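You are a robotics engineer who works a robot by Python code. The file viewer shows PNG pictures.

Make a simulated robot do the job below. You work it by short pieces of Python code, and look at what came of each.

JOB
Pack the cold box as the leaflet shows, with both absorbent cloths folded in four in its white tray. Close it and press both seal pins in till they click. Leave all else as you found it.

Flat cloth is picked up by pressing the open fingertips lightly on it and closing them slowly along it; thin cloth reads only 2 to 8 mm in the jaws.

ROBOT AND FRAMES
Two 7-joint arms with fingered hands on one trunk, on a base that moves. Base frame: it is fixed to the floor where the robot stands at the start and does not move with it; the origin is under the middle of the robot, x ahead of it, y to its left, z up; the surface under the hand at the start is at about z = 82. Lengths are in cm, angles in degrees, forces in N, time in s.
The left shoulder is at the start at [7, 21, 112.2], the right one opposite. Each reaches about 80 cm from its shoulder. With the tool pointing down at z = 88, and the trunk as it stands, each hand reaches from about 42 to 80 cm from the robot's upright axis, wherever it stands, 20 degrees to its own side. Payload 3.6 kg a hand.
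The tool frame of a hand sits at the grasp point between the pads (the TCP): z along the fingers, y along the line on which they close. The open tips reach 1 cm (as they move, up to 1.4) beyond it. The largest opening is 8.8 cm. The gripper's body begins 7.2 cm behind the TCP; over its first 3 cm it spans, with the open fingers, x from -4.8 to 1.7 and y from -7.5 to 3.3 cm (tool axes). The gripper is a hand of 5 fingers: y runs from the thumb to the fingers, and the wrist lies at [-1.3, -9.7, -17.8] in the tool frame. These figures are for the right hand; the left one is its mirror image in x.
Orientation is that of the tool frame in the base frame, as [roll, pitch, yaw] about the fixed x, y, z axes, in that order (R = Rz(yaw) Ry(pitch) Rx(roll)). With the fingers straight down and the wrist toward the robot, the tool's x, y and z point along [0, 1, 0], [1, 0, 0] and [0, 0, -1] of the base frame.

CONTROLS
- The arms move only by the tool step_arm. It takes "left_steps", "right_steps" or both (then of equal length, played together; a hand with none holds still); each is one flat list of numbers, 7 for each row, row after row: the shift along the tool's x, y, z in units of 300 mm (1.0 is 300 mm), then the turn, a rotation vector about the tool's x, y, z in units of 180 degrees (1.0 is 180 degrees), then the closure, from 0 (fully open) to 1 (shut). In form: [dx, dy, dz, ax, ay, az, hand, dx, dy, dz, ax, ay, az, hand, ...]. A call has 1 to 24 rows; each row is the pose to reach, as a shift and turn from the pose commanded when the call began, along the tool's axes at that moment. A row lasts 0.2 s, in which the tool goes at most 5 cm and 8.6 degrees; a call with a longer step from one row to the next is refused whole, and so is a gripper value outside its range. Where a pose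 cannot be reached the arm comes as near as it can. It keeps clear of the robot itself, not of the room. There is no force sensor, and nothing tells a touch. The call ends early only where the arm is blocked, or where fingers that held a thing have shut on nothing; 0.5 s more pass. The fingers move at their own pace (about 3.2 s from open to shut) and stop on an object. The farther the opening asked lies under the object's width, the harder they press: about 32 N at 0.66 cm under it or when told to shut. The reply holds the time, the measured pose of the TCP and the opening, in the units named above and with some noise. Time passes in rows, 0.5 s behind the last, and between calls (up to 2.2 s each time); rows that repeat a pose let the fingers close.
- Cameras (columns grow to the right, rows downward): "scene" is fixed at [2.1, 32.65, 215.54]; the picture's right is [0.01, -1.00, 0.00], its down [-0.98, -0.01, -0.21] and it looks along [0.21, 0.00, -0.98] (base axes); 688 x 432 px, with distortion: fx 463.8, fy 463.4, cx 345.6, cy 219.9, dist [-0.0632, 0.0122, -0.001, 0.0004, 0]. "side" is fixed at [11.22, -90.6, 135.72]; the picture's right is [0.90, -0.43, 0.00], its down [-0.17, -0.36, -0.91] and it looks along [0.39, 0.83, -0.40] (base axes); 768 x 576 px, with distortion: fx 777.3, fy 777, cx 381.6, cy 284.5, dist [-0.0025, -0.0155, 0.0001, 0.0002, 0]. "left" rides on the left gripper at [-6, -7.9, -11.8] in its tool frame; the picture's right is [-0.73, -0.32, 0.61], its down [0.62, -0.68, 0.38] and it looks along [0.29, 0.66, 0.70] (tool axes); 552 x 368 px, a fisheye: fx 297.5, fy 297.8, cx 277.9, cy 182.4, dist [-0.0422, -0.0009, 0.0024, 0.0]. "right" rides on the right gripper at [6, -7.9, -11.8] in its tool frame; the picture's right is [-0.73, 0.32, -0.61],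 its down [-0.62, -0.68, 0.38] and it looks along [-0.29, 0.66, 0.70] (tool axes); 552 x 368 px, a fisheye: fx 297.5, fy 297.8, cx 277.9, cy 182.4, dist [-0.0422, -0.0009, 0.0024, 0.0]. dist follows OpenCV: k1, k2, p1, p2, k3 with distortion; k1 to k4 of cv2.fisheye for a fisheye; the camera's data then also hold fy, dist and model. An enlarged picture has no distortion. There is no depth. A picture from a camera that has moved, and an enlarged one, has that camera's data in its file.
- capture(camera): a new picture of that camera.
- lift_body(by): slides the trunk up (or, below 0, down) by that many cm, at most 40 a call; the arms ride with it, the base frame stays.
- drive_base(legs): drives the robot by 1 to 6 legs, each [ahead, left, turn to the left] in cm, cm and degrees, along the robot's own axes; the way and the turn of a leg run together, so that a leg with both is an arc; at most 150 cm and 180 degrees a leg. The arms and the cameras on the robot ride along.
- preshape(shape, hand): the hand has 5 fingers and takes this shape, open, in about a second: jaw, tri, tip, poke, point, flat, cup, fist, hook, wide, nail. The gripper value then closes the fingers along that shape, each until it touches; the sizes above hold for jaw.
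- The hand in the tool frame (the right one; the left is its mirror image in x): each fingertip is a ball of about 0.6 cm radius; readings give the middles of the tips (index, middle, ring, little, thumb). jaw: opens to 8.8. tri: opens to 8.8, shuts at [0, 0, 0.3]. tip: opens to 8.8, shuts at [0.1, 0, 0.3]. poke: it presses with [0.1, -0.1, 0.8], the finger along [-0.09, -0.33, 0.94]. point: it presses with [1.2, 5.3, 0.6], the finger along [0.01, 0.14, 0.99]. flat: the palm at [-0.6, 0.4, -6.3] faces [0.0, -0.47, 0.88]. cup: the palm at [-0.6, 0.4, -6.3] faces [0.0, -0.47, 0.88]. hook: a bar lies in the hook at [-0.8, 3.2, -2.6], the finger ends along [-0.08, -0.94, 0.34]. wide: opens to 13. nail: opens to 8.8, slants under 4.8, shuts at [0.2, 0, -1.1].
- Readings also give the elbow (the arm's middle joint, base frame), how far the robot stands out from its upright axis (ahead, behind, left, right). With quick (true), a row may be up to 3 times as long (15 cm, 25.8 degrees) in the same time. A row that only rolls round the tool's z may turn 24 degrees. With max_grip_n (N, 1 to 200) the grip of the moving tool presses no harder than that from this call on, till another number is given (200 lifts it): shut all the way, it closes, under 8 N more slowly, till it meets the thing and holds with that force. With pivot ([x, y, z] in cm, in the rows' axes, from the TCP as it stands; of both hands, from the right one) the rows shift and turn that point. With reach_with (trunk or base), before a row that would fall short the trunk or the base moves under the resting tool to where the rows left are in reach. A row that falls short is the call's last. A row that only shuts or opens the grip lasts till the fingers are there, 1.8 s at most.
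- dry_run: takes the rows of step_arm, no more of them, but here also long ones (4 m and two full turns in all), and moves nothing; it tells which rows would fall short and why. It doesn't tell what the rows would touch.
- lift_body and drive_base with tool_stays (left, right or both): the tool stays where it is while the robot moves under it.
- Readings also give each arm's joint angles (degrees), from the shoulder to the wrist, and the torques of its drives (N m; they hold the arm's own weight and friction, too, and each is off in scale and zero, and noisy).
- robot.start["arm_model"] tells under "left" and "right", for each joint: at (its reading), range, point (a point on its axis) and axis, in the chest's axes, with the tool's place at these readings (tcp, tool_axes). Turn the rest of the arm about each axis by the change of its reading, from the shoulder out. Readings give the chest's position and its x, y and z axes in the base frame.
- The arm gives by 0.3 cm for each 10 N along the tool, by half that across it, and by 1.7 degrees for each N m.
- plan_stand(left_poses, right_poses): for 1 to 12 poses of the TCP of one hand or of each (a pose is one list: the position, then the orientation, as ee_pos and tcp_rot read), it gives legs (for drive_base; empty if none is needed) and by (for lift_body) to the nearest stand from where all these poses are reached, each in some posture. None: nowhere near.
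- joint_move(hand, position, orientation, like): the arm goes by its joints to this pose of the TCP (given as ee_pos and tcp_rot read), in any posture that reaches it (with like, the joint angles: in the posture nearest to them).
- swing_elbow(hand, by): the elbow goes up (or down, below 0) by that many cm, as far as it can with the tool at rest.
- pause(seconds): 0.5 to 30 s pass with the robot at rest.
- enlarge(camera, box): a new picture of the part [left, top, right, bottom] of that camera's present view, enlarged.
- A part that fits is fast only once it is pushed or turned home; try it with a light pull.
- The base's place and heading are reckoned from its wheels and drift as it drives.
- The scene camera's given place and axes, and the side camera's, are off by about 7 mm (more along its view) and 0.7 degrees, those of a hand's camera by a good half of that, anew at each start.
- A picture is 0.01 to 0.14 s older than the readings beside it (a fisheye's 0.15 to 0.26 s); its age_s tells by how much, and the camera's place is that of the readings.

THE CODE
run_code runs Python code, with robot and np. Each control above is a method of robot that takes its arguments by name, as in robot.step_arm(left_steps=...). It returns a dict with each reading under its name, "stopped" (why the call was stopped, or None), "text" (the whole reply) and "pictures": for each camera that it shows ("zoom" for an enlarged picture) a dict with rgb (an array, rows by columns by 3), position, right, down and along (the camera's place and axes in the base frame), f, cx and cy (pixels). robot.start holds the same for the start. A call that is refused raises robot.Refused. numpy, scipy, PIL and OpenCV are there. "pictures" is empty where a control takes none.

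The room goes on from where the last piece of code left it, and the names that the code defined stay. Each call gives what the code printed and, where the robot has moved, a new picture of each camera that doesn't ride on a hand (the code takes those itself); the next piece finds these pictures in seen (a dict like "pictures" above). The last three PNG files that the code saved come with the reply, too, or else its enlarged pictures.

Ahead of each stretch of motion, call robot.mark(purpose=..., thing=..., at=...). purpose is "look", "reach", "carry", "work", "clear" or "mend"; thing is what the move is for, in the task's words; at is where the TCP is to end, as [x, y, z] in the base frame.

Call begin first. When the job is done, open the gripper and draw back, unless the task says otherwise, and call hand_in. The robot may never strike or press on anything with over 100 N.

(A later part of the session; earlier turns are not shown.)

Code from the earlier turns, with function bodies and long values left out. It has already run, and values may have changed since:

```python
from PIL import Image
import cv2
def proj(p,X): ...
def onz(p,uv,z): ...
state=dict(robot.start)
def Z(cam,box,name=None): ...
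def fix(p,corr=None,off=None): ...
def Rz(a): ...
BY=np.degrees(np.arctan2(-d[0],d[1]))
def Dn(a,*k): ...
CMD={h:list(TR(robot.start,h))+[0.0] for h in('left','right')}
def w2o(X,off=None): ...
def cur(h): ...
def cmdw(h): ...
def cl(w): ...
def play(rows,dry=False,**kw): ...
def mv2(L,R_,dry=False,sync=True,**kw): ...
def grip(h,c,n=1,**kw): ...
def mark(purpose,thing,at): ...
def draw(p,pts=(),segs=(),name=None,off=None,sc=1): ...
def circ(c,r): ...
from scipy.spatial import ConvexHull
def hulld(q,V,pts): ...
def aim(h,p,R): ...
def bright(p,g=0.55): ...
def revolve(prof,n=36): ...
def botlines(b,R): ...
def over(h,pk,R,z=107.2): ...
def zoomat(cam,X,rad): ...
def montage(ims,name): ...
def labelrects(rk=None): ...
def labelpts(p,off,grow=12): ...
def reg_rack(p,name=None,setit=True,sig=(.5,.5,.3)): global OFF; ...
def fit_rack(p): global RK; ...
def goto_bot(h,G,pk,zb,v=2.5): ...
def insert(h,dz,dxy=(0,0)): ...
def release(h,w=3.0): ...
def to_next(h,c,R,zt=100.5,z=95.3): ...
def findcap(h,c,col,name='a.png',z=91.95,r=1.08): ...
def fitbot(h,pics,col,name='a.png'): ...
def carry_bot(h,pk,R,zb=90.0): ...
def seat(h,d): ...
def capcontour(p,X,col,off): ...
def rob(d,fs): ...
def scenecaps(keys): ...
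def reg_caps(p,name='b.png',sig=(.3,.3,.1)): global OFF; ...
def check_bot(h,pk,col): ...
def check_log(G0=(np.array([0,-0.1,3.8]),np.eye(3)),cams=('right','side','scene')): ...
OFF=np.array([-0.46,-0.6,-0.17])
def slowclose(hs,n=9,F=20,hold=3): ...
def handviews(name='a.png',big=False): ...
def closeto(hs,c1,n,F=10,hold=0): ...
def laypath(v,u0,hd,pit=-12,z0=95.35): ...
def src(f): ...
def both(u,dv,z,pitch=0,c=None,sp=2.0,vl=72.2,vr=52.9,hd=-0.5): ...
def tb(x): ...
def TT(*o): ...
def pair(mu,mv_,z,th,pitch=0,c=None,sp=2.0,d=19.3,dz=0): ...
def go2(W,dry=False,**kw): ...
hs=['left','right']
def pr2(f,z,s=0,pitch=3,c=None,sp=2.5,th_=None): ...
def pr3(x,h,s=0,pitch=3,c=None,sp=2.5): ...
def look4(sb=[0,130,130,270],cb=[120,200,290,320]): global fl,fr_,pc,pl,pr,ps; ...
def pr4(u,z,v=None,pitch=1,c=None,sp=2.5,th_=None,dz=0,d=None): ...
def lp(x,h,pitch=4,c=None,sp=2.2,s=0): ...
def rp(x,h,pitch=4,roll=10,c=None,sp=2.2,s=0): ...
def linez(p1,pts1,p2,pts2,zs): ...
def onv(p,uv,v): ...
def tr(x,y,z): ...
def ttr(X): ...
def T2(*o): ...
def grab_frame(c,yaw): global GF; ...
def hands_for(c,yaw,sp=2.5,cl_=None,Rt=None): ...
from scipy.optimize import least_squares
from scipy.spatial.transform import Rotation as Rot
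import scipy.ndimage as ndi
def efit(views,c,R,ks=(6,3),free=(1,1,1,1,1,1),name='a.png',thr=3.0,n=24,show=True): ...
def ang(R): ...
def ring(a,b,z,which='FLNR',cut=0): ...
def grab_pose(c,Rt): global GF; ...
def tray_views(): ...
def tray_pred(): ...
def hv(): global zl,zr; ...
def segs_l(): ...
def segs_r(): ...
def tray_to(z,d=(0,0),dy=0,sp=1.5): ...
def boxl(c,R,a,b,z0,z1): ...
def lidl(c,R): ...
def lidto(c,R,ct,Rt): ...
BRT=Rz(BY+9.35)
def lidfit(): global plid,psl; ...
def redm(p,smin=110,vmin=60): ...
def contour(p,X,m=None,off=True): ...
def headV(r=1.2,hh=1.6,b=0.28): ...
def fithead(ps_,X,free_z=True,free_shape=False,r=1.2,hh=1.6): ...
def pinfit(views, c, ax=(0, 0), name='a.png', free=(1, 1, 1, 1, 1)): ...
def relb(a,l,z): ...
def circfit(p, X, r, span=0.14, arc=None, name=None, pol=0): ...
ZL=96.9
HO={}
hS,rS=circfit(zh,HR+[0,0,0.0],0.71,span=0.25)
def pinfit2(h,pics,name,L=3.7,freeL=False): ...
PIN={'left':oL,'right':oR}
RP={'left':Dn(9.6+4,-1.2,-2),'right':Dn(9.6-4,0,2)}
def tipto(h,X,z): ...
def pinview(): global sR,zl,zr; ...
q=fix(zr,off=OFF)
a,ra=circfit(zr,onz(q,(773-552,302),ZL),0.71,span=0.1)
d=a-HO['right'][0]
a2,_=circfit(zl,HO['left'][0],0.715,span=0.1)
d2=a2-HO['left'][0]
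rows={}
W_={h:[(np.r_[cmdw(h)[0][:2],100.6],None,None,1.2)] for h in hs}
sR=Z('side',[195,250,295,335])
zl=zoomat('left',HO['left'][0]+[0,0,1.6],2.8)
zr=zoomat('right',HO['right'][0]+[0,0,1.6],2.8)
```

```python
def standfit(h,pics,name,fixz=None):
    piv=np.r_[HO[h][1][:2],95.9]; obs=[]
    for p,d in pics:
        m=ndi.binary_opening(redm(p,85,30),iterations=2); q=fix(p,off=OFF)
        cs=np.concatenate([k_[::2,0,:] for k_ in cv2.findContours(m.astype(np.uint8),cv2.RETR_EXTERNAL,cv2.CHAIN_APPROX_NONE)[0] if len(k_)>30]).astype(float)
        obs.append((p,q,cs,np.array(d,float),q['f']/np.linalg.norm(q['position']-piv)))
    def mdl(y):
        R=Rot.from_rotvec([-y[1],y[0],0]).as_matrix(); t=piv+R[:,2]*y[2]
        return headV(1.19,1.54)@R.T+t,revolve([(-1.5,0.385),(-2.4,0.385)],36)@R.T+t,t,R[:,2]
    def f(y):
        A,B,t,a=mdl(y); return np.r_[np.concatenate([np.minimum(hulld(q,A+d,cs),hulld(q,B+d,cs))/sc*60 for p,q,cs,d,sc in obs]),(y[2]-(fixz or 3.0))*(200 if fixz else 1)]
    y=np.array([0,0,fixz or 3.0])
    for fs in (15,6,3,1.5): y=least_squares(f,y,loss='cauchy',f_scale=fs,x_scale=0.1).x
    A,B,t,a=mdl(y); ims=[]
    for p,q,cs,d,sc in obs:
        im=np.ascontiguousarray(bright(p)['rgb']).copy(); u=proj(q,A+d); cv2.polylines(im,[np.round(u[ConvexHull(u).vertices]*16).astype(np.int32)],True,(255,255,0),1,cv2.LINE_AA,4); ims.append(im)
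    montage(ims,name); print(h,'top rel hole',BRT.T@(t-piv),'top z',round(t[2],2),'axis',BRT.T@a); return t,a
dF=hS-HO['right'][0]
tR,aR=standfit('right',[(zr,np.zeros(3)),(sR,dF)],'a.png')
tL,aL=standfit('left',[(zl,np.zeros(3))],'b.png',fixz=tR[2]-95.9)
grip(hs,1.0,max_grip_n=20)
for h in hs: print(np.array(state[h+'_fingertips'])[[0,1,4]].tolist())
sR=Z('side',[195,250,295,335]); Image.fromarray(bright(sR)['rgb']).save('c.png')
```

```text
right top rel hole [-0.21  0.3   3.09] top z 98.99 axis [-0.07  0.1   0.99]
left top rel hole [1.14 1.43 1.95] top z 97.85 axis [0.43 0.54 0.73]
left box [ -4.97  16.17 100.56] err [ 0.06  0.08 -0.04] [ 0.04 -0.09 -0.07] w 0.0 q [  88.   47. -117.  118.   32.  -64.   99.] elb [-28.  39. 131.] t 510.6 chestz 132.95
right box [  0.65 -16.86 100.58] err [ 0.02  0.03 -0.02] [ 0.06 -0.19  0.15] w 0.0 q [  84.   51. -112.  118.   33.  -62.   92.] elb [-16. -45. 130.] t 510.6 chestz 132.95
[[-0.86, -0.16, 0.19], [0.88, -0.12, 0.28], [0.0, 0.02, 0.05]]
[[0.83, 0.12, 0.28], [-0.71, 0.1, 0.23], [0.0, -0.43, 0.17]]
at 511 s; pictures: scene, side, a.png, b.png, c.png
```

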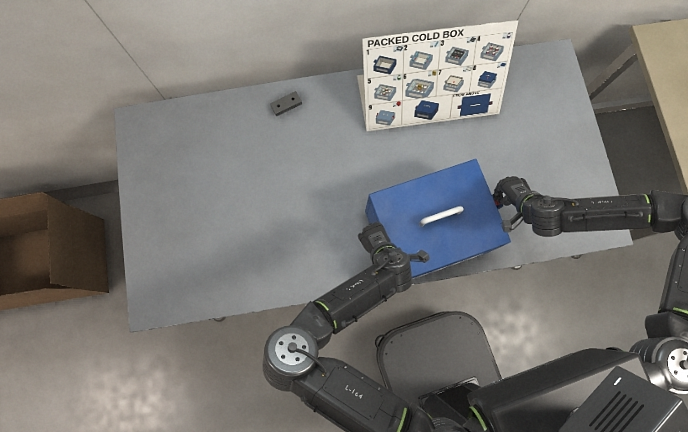

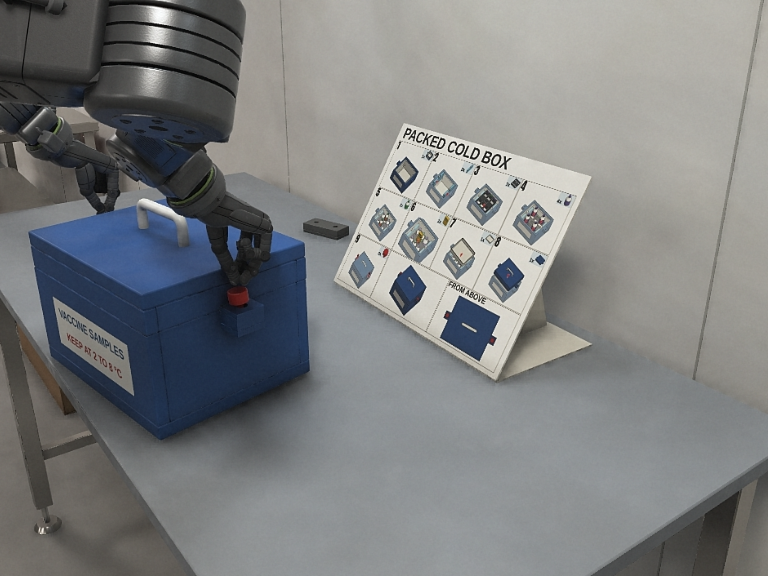

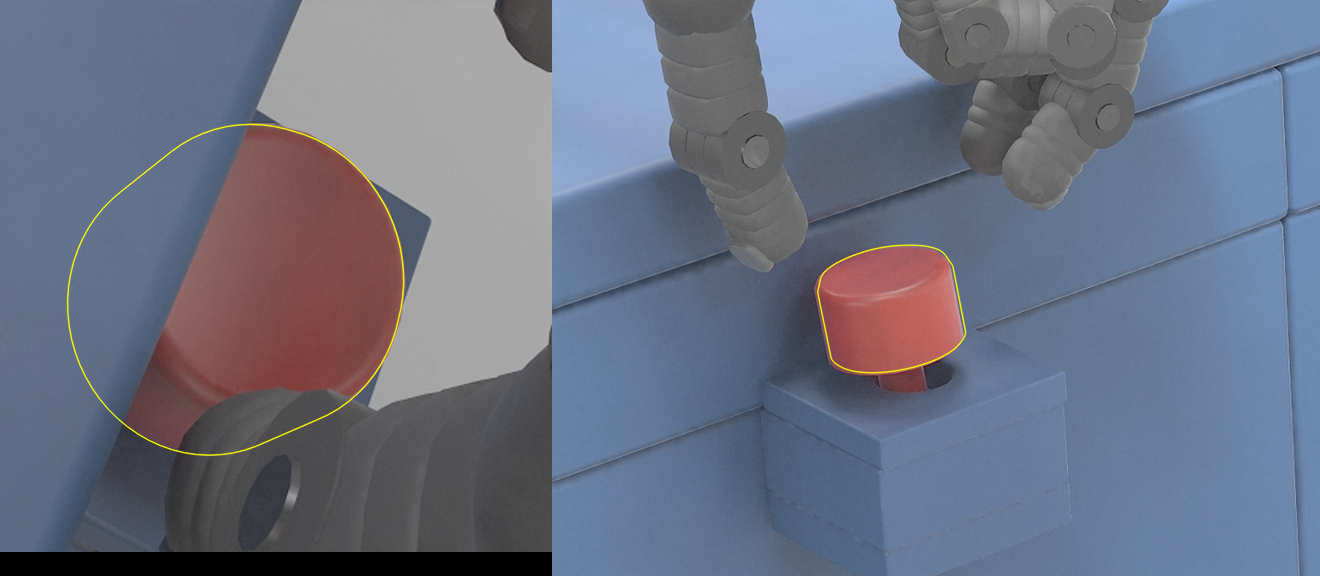

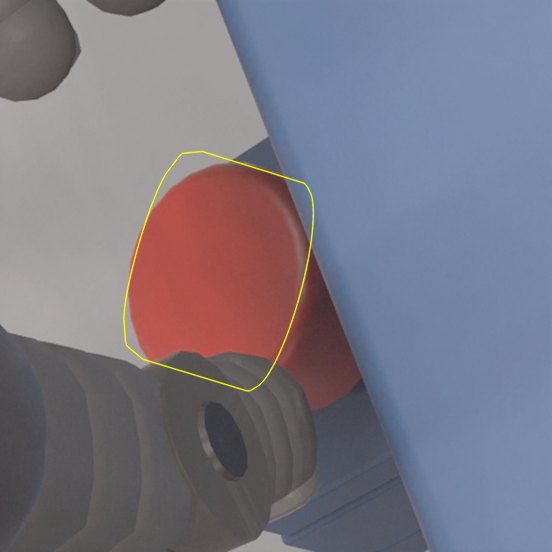

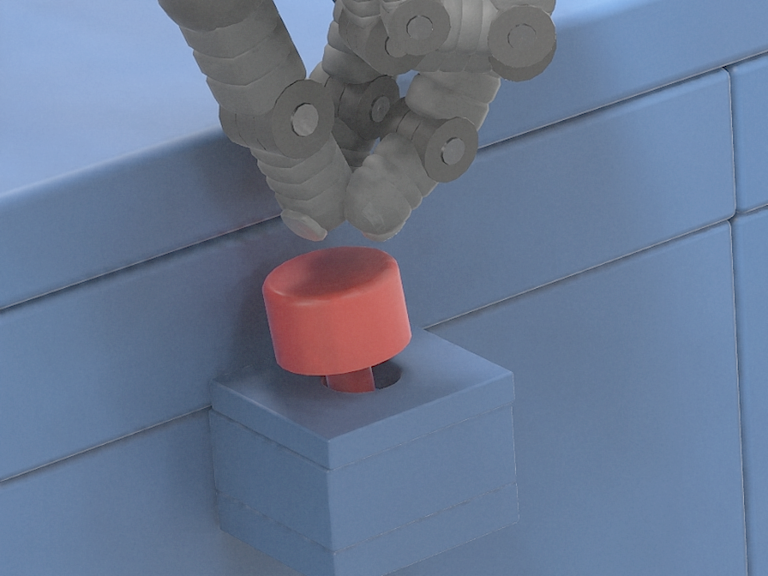

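```python
CEN={'left':np.array([0,-0.09,0.85]),'right':np.array([0.04,-0.07,0.87])}
def padto(h,d,z): return aim(h,np.r_[(HO[h][1]+BRT@np.r_[d,0])[:2],z]-RP[h]@CEN[h],RP[h])
rows={}
for h in hs:
    seq=[((-0.17,0.24),99.3),((-0.17,0.24),98.95),((-0.08,0.12),98.8),((0,0),98.65),((0,0),98.4),((0,0),98.15),((0,0),97.9)]
    rows[h]=[]
    for d,z in seq:
        p_,R_=padto(h,d,z); rows[h].append((w2o(p_),Rz(-OFF[2])@R_,1.0))
mark('work','seal pins',np.r_[HO['left'][1][:2],99.0])
play(rows)
for h in hs: print(np.array(state[h+'_fingertips'])[[0,1,4]].tolist(),state[h+'_joint torques'])
sR=Z('side',[195,250,295,335]); Image.fromarray(bright(sR)['rgb']).save('b.png')
zl=zoomat('left',HO['left'][0]+[0,0,1.6],2.8); zr=zoomat('right',HO['right'][0]+[0,0,1.6],2.8)
montage([draw(bright(p),[],[circ(HO[h][1]+[0,0,0.6+1.55-0.28+dz],1.19) for dz in(0,0.54)],off=OFF) for h,p in(('left',zl),('right',zr))],'a.png')
```

```text
left box [-5.11 16.08 99.55] err [ 0.11 -0.06  0.76] [-0.07 -0.8   0.19] w 0.0 q [  86.   46. -117.  117.   30.  -63.  100.] elb [-28.  38. 130.] t 512.9 chestz 132.98
right box [  0.6  -16.82  99.68] err [0.07 0.2  0.89] [ 0.51 -0.68  0.25] w 0.0 q [  82.   51. -111.  116.   31.  -61.   93.] elb [-16. -45. 129.] t 512.9 chestz 132.98
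[[-0.75, 0.04, 0.34], [0.85, -0.15, 0.1], [0.02, -0.29, -0.03]] [2.84, 0.94, -1.66, 0.43, 1.58, -0.64, -0.3]
[[0.75, -0.06, 0.11], [-0.73, -0.12, 0.13], [-0.02, -0.17, 0.08]] [1.46, 2.41, -2.47, -0.13, 1.44, -1.07, -0.39]
at 513 s; pictures: scene, side, b.png, a.png
```

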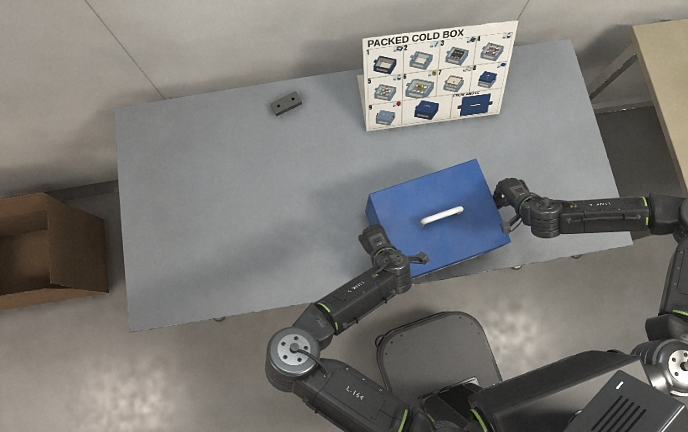

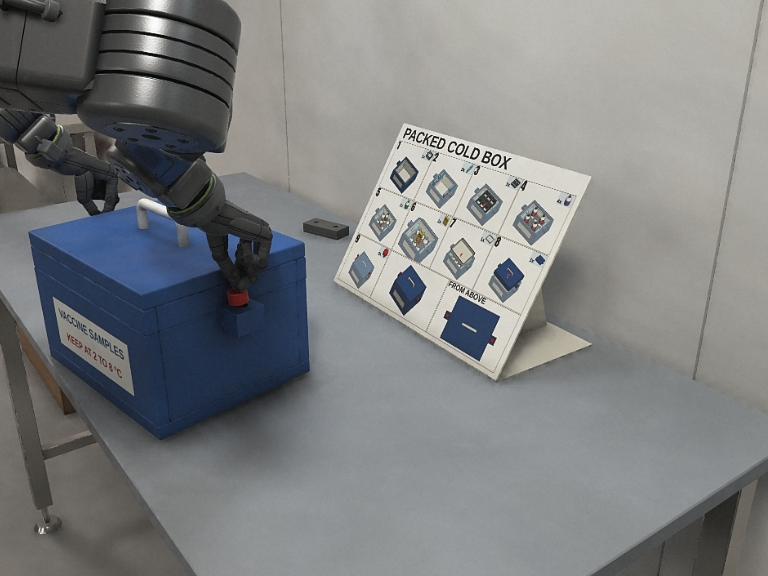

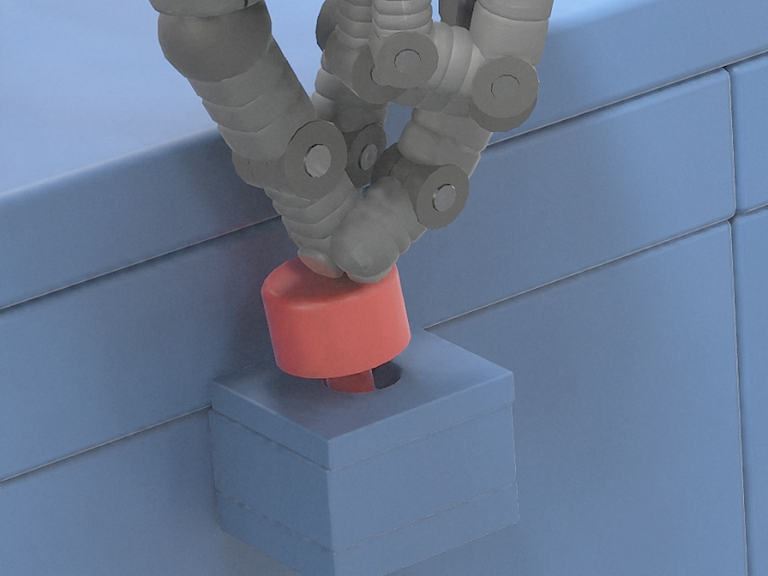

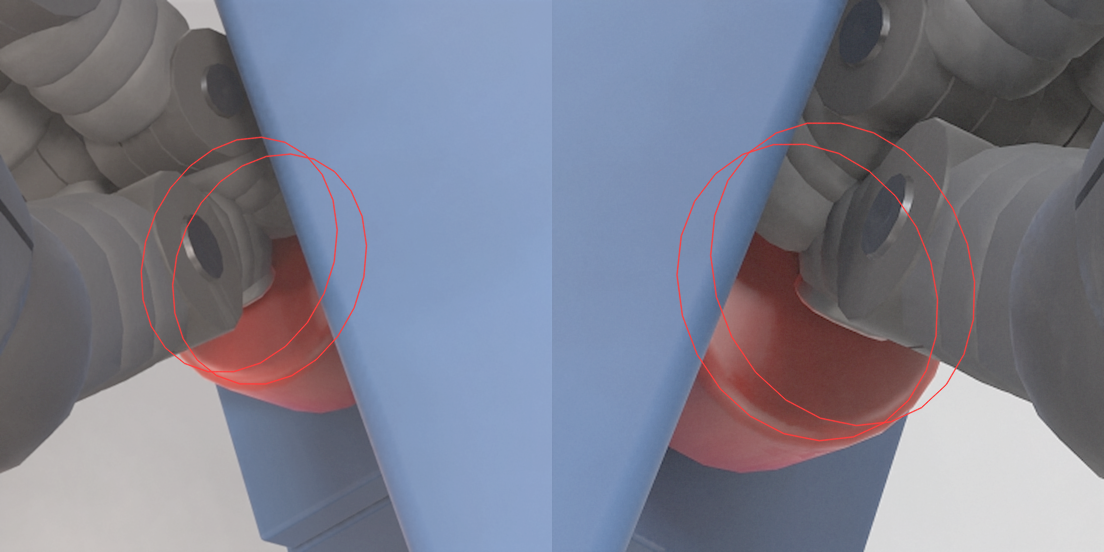

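```python
D={'left':np.array([0.06,-0.05,0]),'right':np.array([0.14,-0.38,0])}
rows={}
for h in hs:
    pc0,_=cmdw(h)
    rows[h]=[(w2o(pc0+BRT@D[h]*a+[0,0,-dz]),CMD[h][1],1.0) for a,dz in((0.5,0),(1,0.05),(1,0.25),(1,0.45))]
play(rows)
def pressview():
    global sR,zl,zr
    for h in hs: print(np.array(state[h+'_fingertips'])[[0,1,4]].tolist(),state[h+'_joint torques'])
    sR=Z('side',[195,250,295,335]); Image.fromarray(bright(sR)['rgb']).save('b.png')
    zl=zoomat('left',HO['left'][0]+[0,0,1.6],2.8); zr=zoomat('right',HO['right'][0]+[0,0,1.6],2.8)
    montage([draw(bright(p),[],[circ(HO[h][1]+[0,0,0.6+dz],1.19) for dz in(0,0.54)],off=OFF) for h,p in(('left',zl),('right',zr))],'a.png')
pressview()
```

```text
left box [-5.12 15.98 99.49] err [ 0.04 -0.14  1.15] [-0.13 -0.94 -0.01] w 0.04 q [  86.   46. -116.  116.   30.  -63.   99.] elb [-28.  38. 130.] t 514.3 chestz 132.99
right box [  0.66 -17.12  99.65] err [-0.07  0.23  1.31] [ 0.7  -0.63  0.05] w 0.0 q [  82.   51. -111.  116.   31.  -60.   92.] elb [-16. -45. 129.] t 514.3 chestz 132.99
[[-0.75, 0.04, 0.34], [0.88, -0.1, 0.05], [0.04, -0.31, -0.1]] [0.47, 1.18, -4.05, 0.14, 2.29, -0.62, -0.4]
[[0.63, -0.18, 0.24], [-0.84, -0.07, 0.2], [-0.11, -0.2, 0.15]] [-2.46, 2.86, -5.82, -0.34, 2.07, -1.1, -0.49]
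at 514 s; pictures: scene, side, b.png, a.png
```

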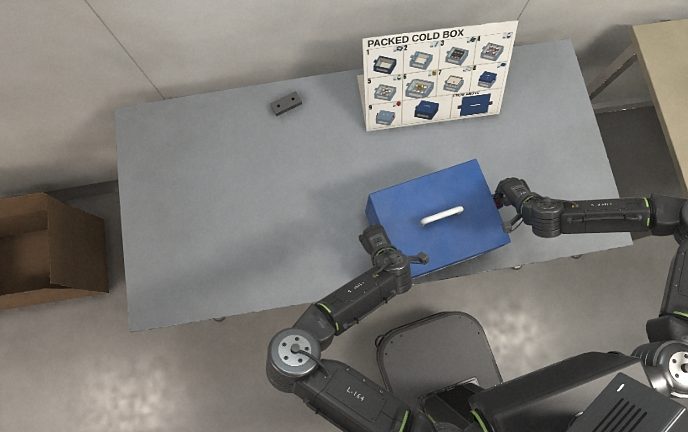

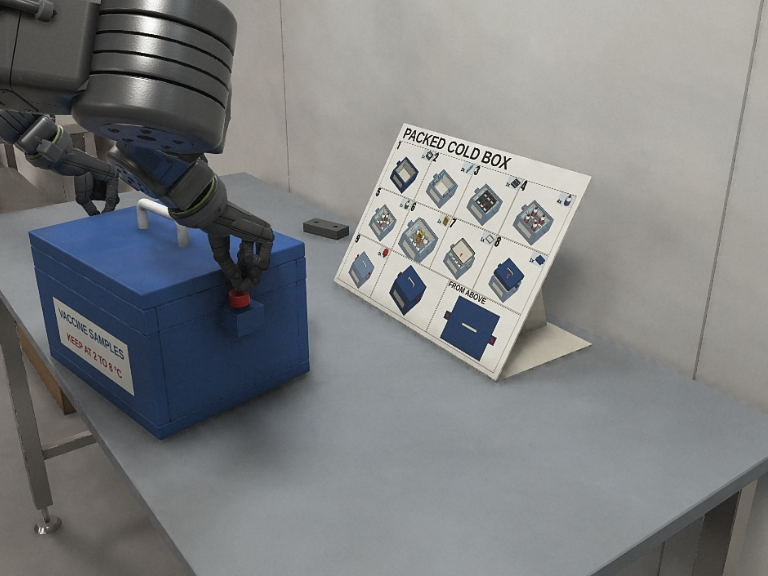

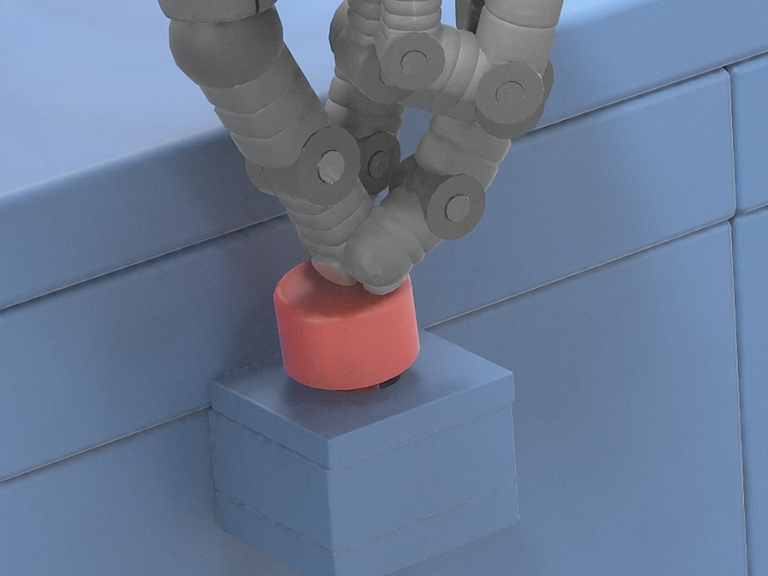

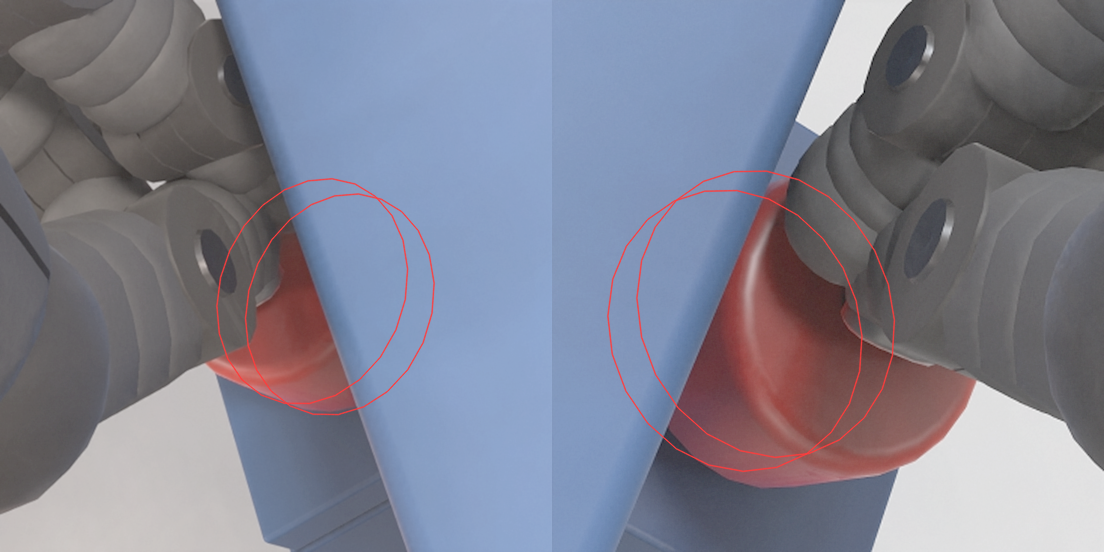

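```python
def edgepts(p,h):
    # outline points of the red head that border on the blue box or the table (not on a finger or the lid's top edge)
    m=ndi.binary_opening(redm(p,85,30),iterations=2)
    cs=np.concatenate([k_[::2,0,:] for k_ in cv2.findContours(m.astype(np.uint8),cv2.RETR_EXTERNAL,cv2.CHAIN_APPROX_NONE)[0] if len(k_)>30]).astype(float)
    return cs
def standfit2(h,pics,name,y0=(0,0,3.0),zs=1.0):
    obs=[]; piv=np.r_[HO[h][1][:2],95.3]
    for p,d,sel in pics:
        q=fix(p,off=OFF); cs=edgepts(p,h); cs=cs[sel(cs)]
        obs.append((p,q,cs,np.array(d,float),q['f']/np.linalg.norm(q['position']-piv)))
    def mdl(y):
        R=Rot.from_rotvec([-y[1],y[0],0]).as_matrix(); t=piv+R[:,2]*(y[2]+0.6)
        return headV(1.2,1.56)@R.T+t,t,R[:,2]
    def f(y):
        A,t,a=mdl(y); return np.r_[np.concatenate([hulld(q,A+d,cs)/sc*60 for p,q,cs,d,sc in obs]),(y[2]-y0[2])*zs,y[:2]*5]
    y=np.array(y0,float)
    for fs in (6,3,1.5): y=least_squares(f,y,loss='cauchy',f_scale=fs,x_scale=0.1).x
    A,t,a=mdl(y); ims=[]
    for p,q,cs,d,sc in obs:
        im=np.ascontiguousarray(bright(p)['rgb']).copy(); u=proj(q,A+d); cv2.polylines(im,[np.round(u[ConvexHull(u).vertices]*16).astype(np.int32)],True,(255,255,0),1,cv2.LINE_AA,4)
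        for c_ in cs[::3]: cv2.circle(im,(int(c_[0]),int(c_[1])),1,(0,255,0),-1)
        ims.append(im)
    montage(ims,name); print(h,'top rel hole',BRT.T@(t-piv),'top z',round(t[2],2),'axis',BRT.T@a); return t,a
tR,aR=standfit2('right',[(zr,np.zeros(3),lambda c:(c[:,1]>385)&(c[:,0]>125)),(sR,dF,lambda c:(c[:,1]>290)&(c[:,1]<388)&((c[:,1]>300)|(c[:,0]<300)))],'a.png')
zl2=zoomat('left',HO['left'][0]+Rz(BY)@[-0.6,0,1.0],1.8); Image.fromarray(bright(zl2)['rgb']).save('b.png')
cS=Z('scene',[355,220,405,255]); cS2=Z('scene',[480,182,530,217]); montage([bright(cS)['rgb'],bright(cS2)['rgb']],'c.png')
```

```text
right top rel hole [-0.31 -0.22  3.65] top z 98.95 axis [-0.08 -0.06  0.99]
at 514 s; pictures: a.png, b.png, c.png
```

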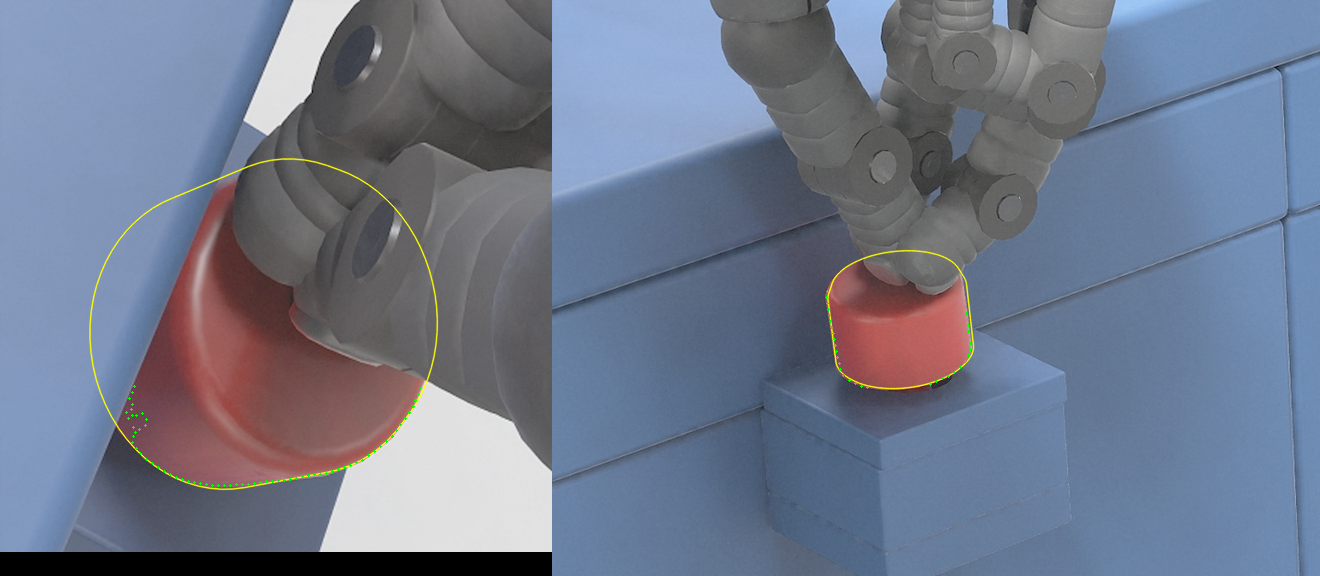

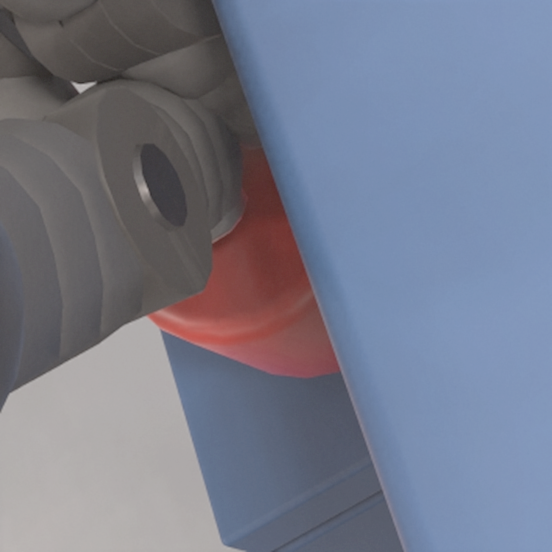

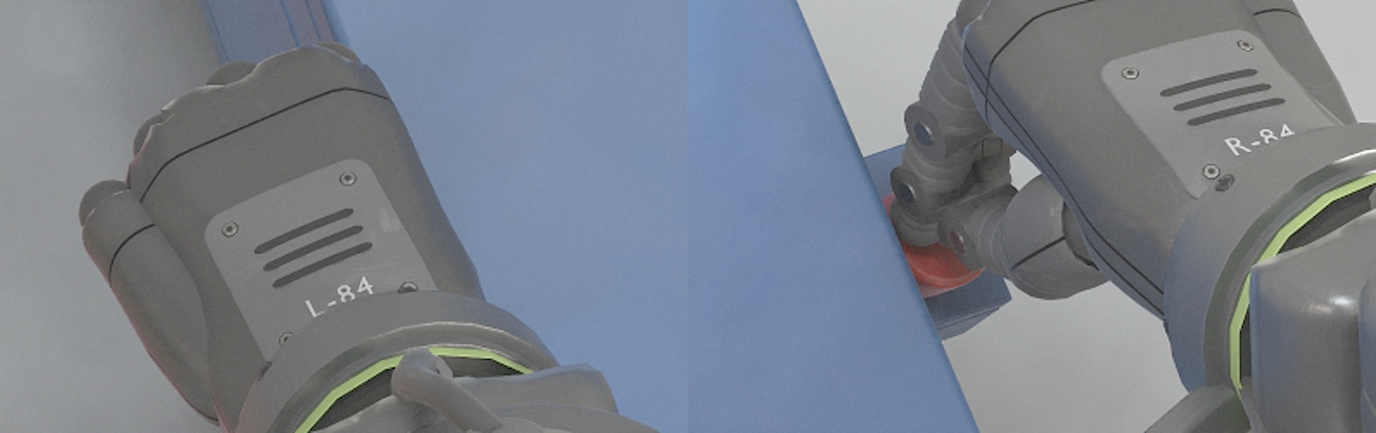

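```python
tL,aL=standfit2('left',[(zl2,np.zeros(3),lambda c:(c[:,1]>318)&(c[:,0]<325)&(c[:,1]>318+(c[:,0]-150)*0.25))],'a.png',y0=(0,0,3.06),zs=300)
tL2,aL2=standfit2('left',[(zl2,np.zeros(3),lambda c:(c[:,1]>318)&(c[:,0]<325)&(c[:,1]>318+(c[:,0]-150)*0.25))],'b.png',y0=(0,0,2.6),zs=300)
```

```text
left top rel hole [-0.27 -0.36  3.63] top z 98.93 axis [-0.07 -0.1   0.99]
left top rel hole [ 0.05 -0.04  3.2 ] top z 98.5 axis [ 0.01 -0.01  1.  ]
at 514 s; pictures: a.png, b.png
```

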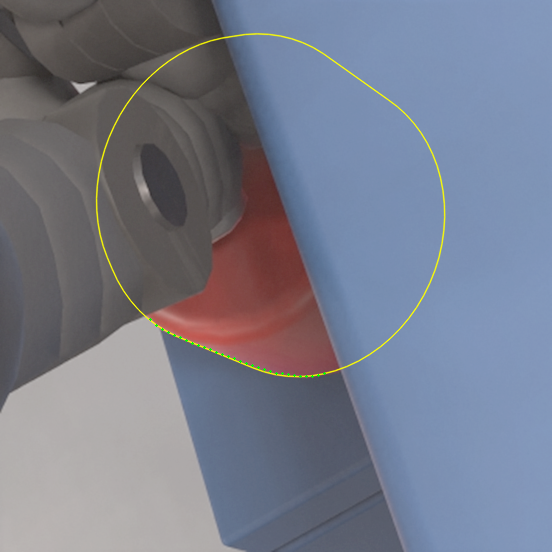

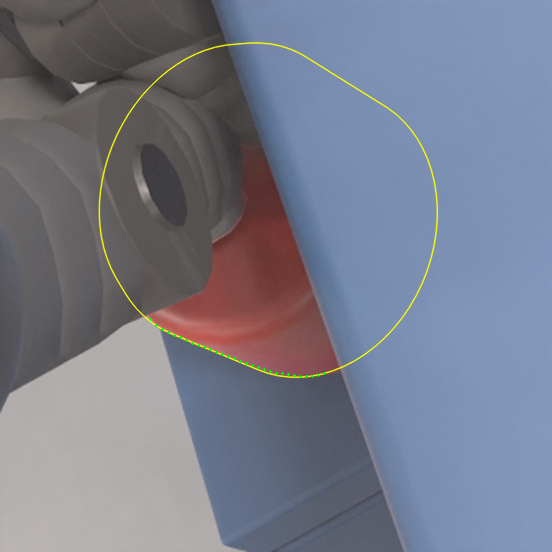

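```python
D={'left':np.array([0.28,0.28,0]),'right':np.array([0.33,0.18,0])}
rows={}
for h in hs:
    pc0,_=cmdw(h)
    rows[h]=[(w2o(pc0+BRT@D[h]*a),CMD[h][1],1.0) for a in(0.33,0.67,1,1)]
play(rows); pressview()
```

```text
left box [-4.95 16.26 99.15] err [-0.01 -0.18  0.81] [-0.2  -0.53 -0.12] w 0.04 q [  85.   46. -117.  116.   30.  -62.   99.] elb [-28.  38. 130.] t 515.8 chestz 132.95
right box [  0.88 -16.92  99.09] err [-0.14  0.17  0.75] [ 0.4  -0.3   0.17] w 0.0 q [  81.   50. -111.  115.   32.  -60.   92.] elb [-16. -45. 129.] t 515.8 chestz 132.95
[[-0.75, 0.04, 0.34], [1.03, -0.05, 0.22], [0.04, -0.31, -0.1]] [4.35, 2.1, -0.73, -0.99, 0.76, -1.12, -0.31]
[[0.63, -0.18, 0.24], [-0.84, -0.07, 0.2], [-0.08, -0.03, 0.11]] [4.22, 3.02, 0.07, -1.13, 0.43, -1.12, -0.26]
at 516 s; pictures: scene, side, b.png, a.png
```

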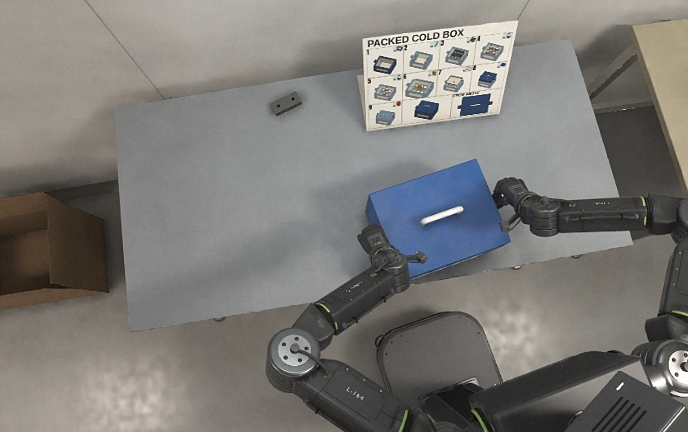

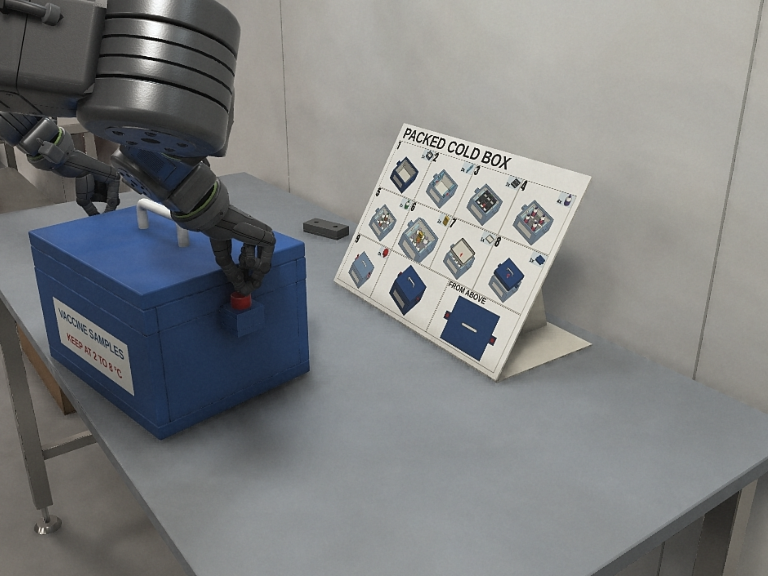

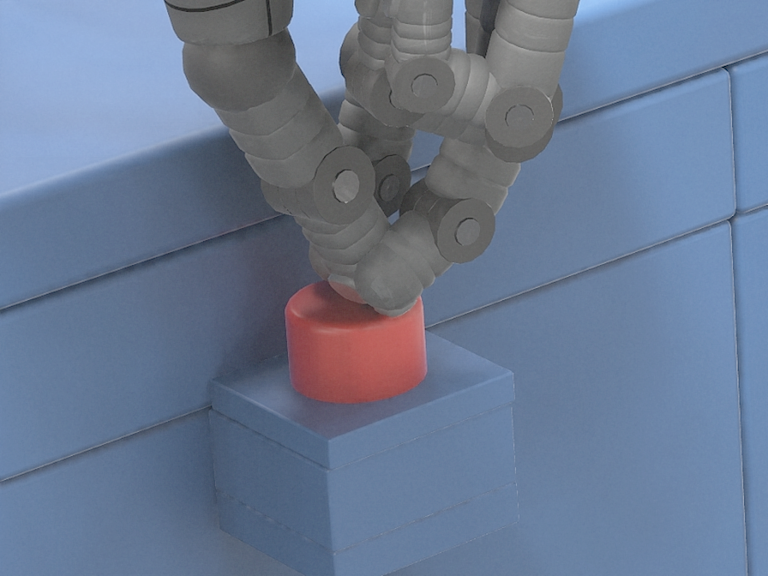

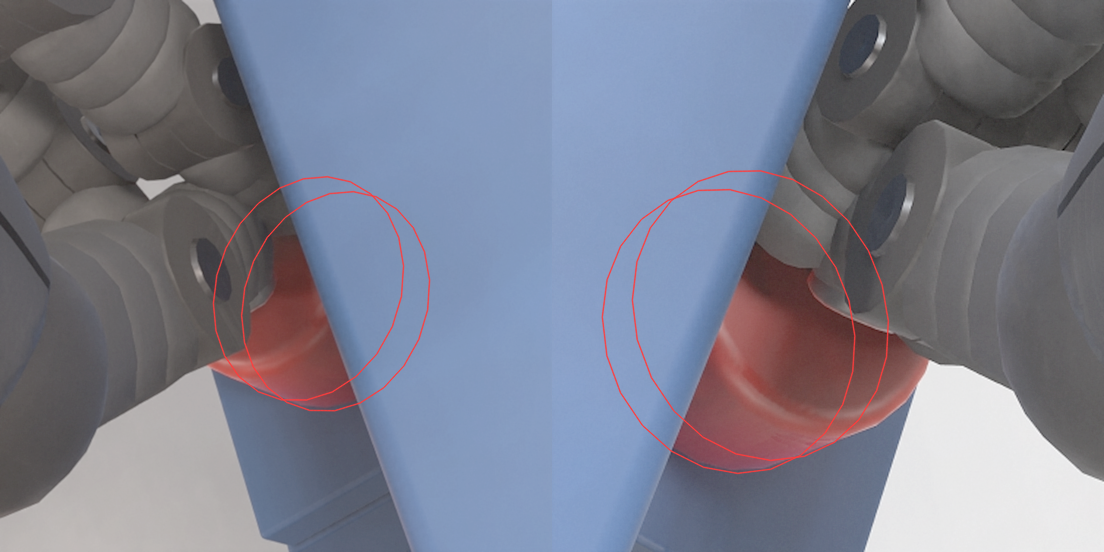

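```python
mark('work','seal pins',np.r_[HO['left'][1][:2],98.1])
G={h:np.r_[HO[h][1][:2],98.1]-RP[h]@np.array([PIN[h][0][0]*0.5,-0.1,0]) for h in hs}
rows={}
for h in hs:
    R_=CMD[h][1]; pc0,_=cmdw(h)
    rows[h]=[(w2o(np.r_[pc0[:2],99.1]),R_,1.0),(w2o(np.r_[G[h][:2],99.8]),R_,1.0),(w2o(np.r_[G[h][:2],99.8]),R_,cl(3.7))]
play(rows)
for h in hs: print(np.array(state[h+'_fingertips'])[[0,1,4]].tolist())
sR=Z('side',[195,250,295,335]); Image.fromarray(bright(sR)['rgb']).save('b.png')
zl=zoomat('left',HO['left'][0]+[0,0,1.6],2.8); zr=zoomat('right',HO['right'][0]+[0,0,1.6],2.8)
montage([draw(bright(p),[],[circ(HO[h][1]+[0,0,0.6+dz],1.19) for dz in(0,1.3)],off=OFF) for h,p in(('left',zl),('right',zr))],'a.png')
```

```text
left box [-5.04 16.22 99.82] err [0.03 0.08 0.02] [-0.09 -0.04  0.07] w 3.71 q [  88.   46. -118.  118.   32.  -64.   99.] elb [-28.  39. 131.] t 517.6 chestz 132.86
right box [  0.58 -16.84  99.83] err [0.04 0.05 0.03] [ 0.03 -0.1   0.08] w 3.67 q [  82.   51. -111.  117.   32.  -62.   92.] elb [-16. -45. 129.] t 517.6 chestz 132.86
[[-0.75, 2.39, 0.46], [0.62, 2.4, 0.31], [-0.05, -2.53, 0.38]]
[[0.72, 2.43, 0.28], [-0.77, 2.49, 0.41], [0.01, -2.48, 0.26]]
at 518 s; pictures: scene, side, b.png, a.png
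```

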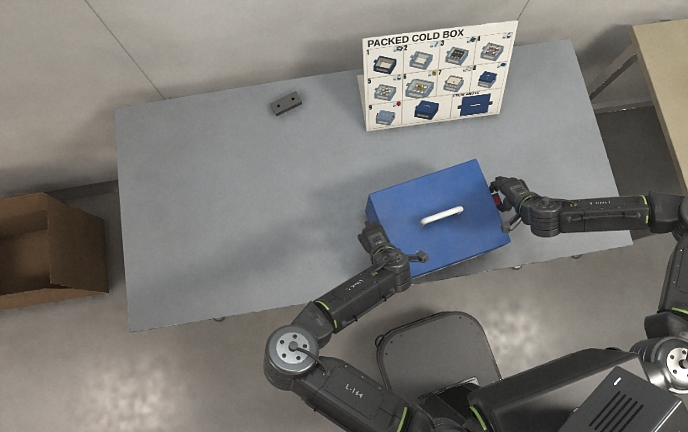

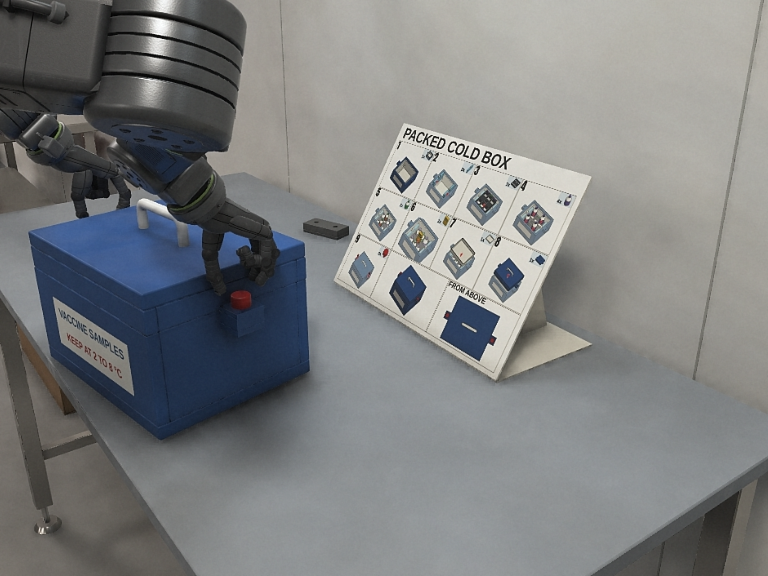

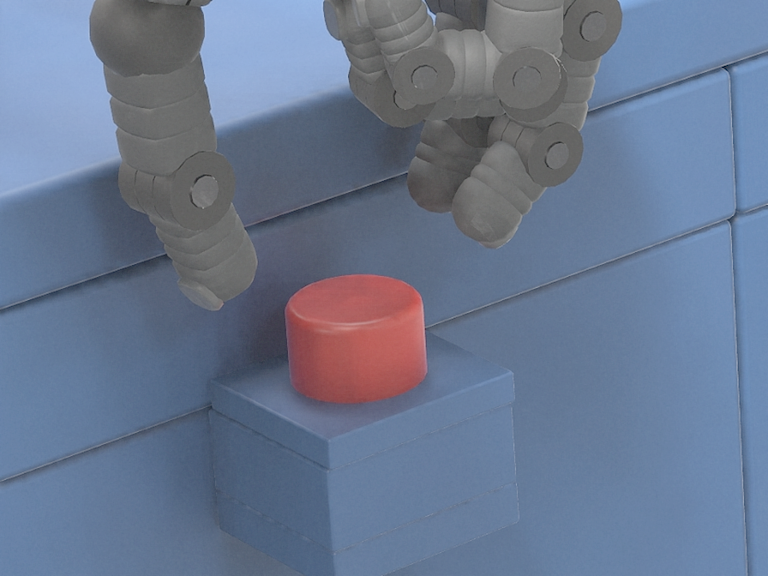

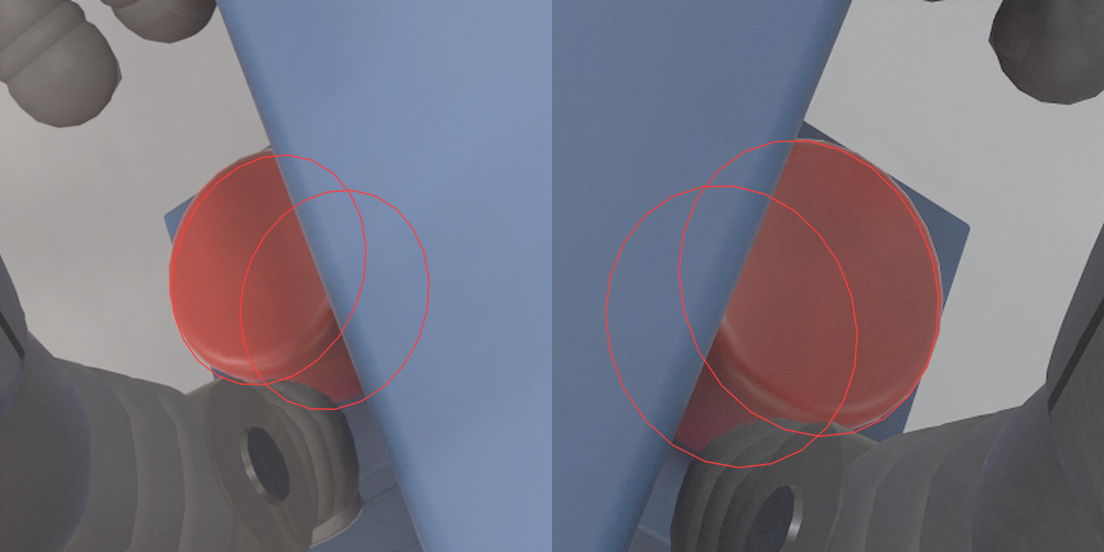

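```python
W_={h:[(np.r_[G[h][:2],98.05],None,None,0.9)] for h in hs}
mv2(W_['left'],W_['right'])
grip(hs,1.0,max_grip_n=5)
for h in hs: print(np.array(state[h+'_fingertips'])[[0,1,4]].tolist(),state[h+'_joint torques'])
s0=Z('side',[215,275,275,325]); l0=zoomat('left',HO['left'][0]+[0,0,1.6],2.8)
W_={h:[(cmdw(h)[0]+[0,0,0.4],None,None,0.2)] for h in hs}
mv2(W_['left'],W_['right'])
for h in hs: print(np.array(state[h+'_fingertips'])[[0,1,4]].tolist(),state[h+'_joint torques'])
s1=Z('side',[215,275,275,325]); l1=zoomat('left',HO['left'][0]+[0,0,1.6],2.8)
montage([bright(s0)['rgb'],bright(s1)['rgb']],'b.png')
montage([draw(bright(p),[],[circ(HO['left'][1]+[0,0,0.6+dz],1.19) for dz in(1.3,)],off=OFF) for p in(l0,l1)],'a.png')
```

```text
left box [-5.02 16.18 98.03] err [ 0.06  0.05 -0.02] [-0.09 -0.04  0.07] w 3.71 q [  85.   45. -118.  116.   29.  -62.  100.] elb [-28.  38. 130.] t 519.1 chestz 132.91
right box [  0.62 -16.82  98.02] err [ 0.07  0.07 -0.03] [0.   0.   0.08] w 3.67 q [  81.   50. -112.  115.   30.  -61.   94.] elb [-16. -45. 128.] t 519.1 chestz 132.91
left box [-5.05 16.19 98.03] err [ 0.03  0.05 -0.02] [-0.09 -0.04  0.07] w 1.55 q [  85.   46. -118.  116.   29.  -62.  100.] elb [-28.  38. 130.] t 521.0 chestz 132.91
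right box [  0.65 -16.84  97.99] err [ 0.11  0.06 -0.06] [ 0.03 -0.1   0.08] w 1.62 q [  81.   50. -112.  115.   30.  -61.   94.] elb [-16. -45. 128.] t 521.0 chestz 132.91
[[-0.58, 1.27, 0.48], [0.7, 1.53, 0.27], [-0.06, -1.72, 0.33]] [11.2, 1.46, 5.28, 0.51, -0.73, -0.51, -0.05]
[[0.76, 1.28, 0.31], [-0.7, 1.48, 0.37], [0.02, -1.82, 0.3]] [10.35, 0.97, 5.93, 1.48, -0.24, -0.12, -0.01]
left box [-5.01 16.21 98.16] err [ 0.06  0.08 -0.29] [-0.04  0.09  0.07] w 1.55 q [  85.   46. -118.  116.   29.  -63.  100.] elb [-28.  38. 130.] t 522.0 chestz 132.9
right box [  0.65 -16.8   98.16] err [ 0.1   0.1  -0.29] [0.   0.   0.08] w 1.62 q [  81.   50. -112.  116.   30.  -61.   94.] elb [-16. -45. 128.] t 522.0 chestz 132.9
[[-0.58, 1.27, 0.48], [0.7, 1.53, 0.27], [-0.06, -1.72, 0.33]] [13.37, 1.19, 7.47, 1.1, -1.32, -0.43, 0.09]
[[0.69, 1.27, 0.39], [-0.85, 1.46, 0.43], [-0.02, -1.75, 0.36]] [12.82, 1.77, 8.55, 1.78, -0.84, -0.12, 0.07]
at 522 s; pictures: scene, side, b.png, a.png
```

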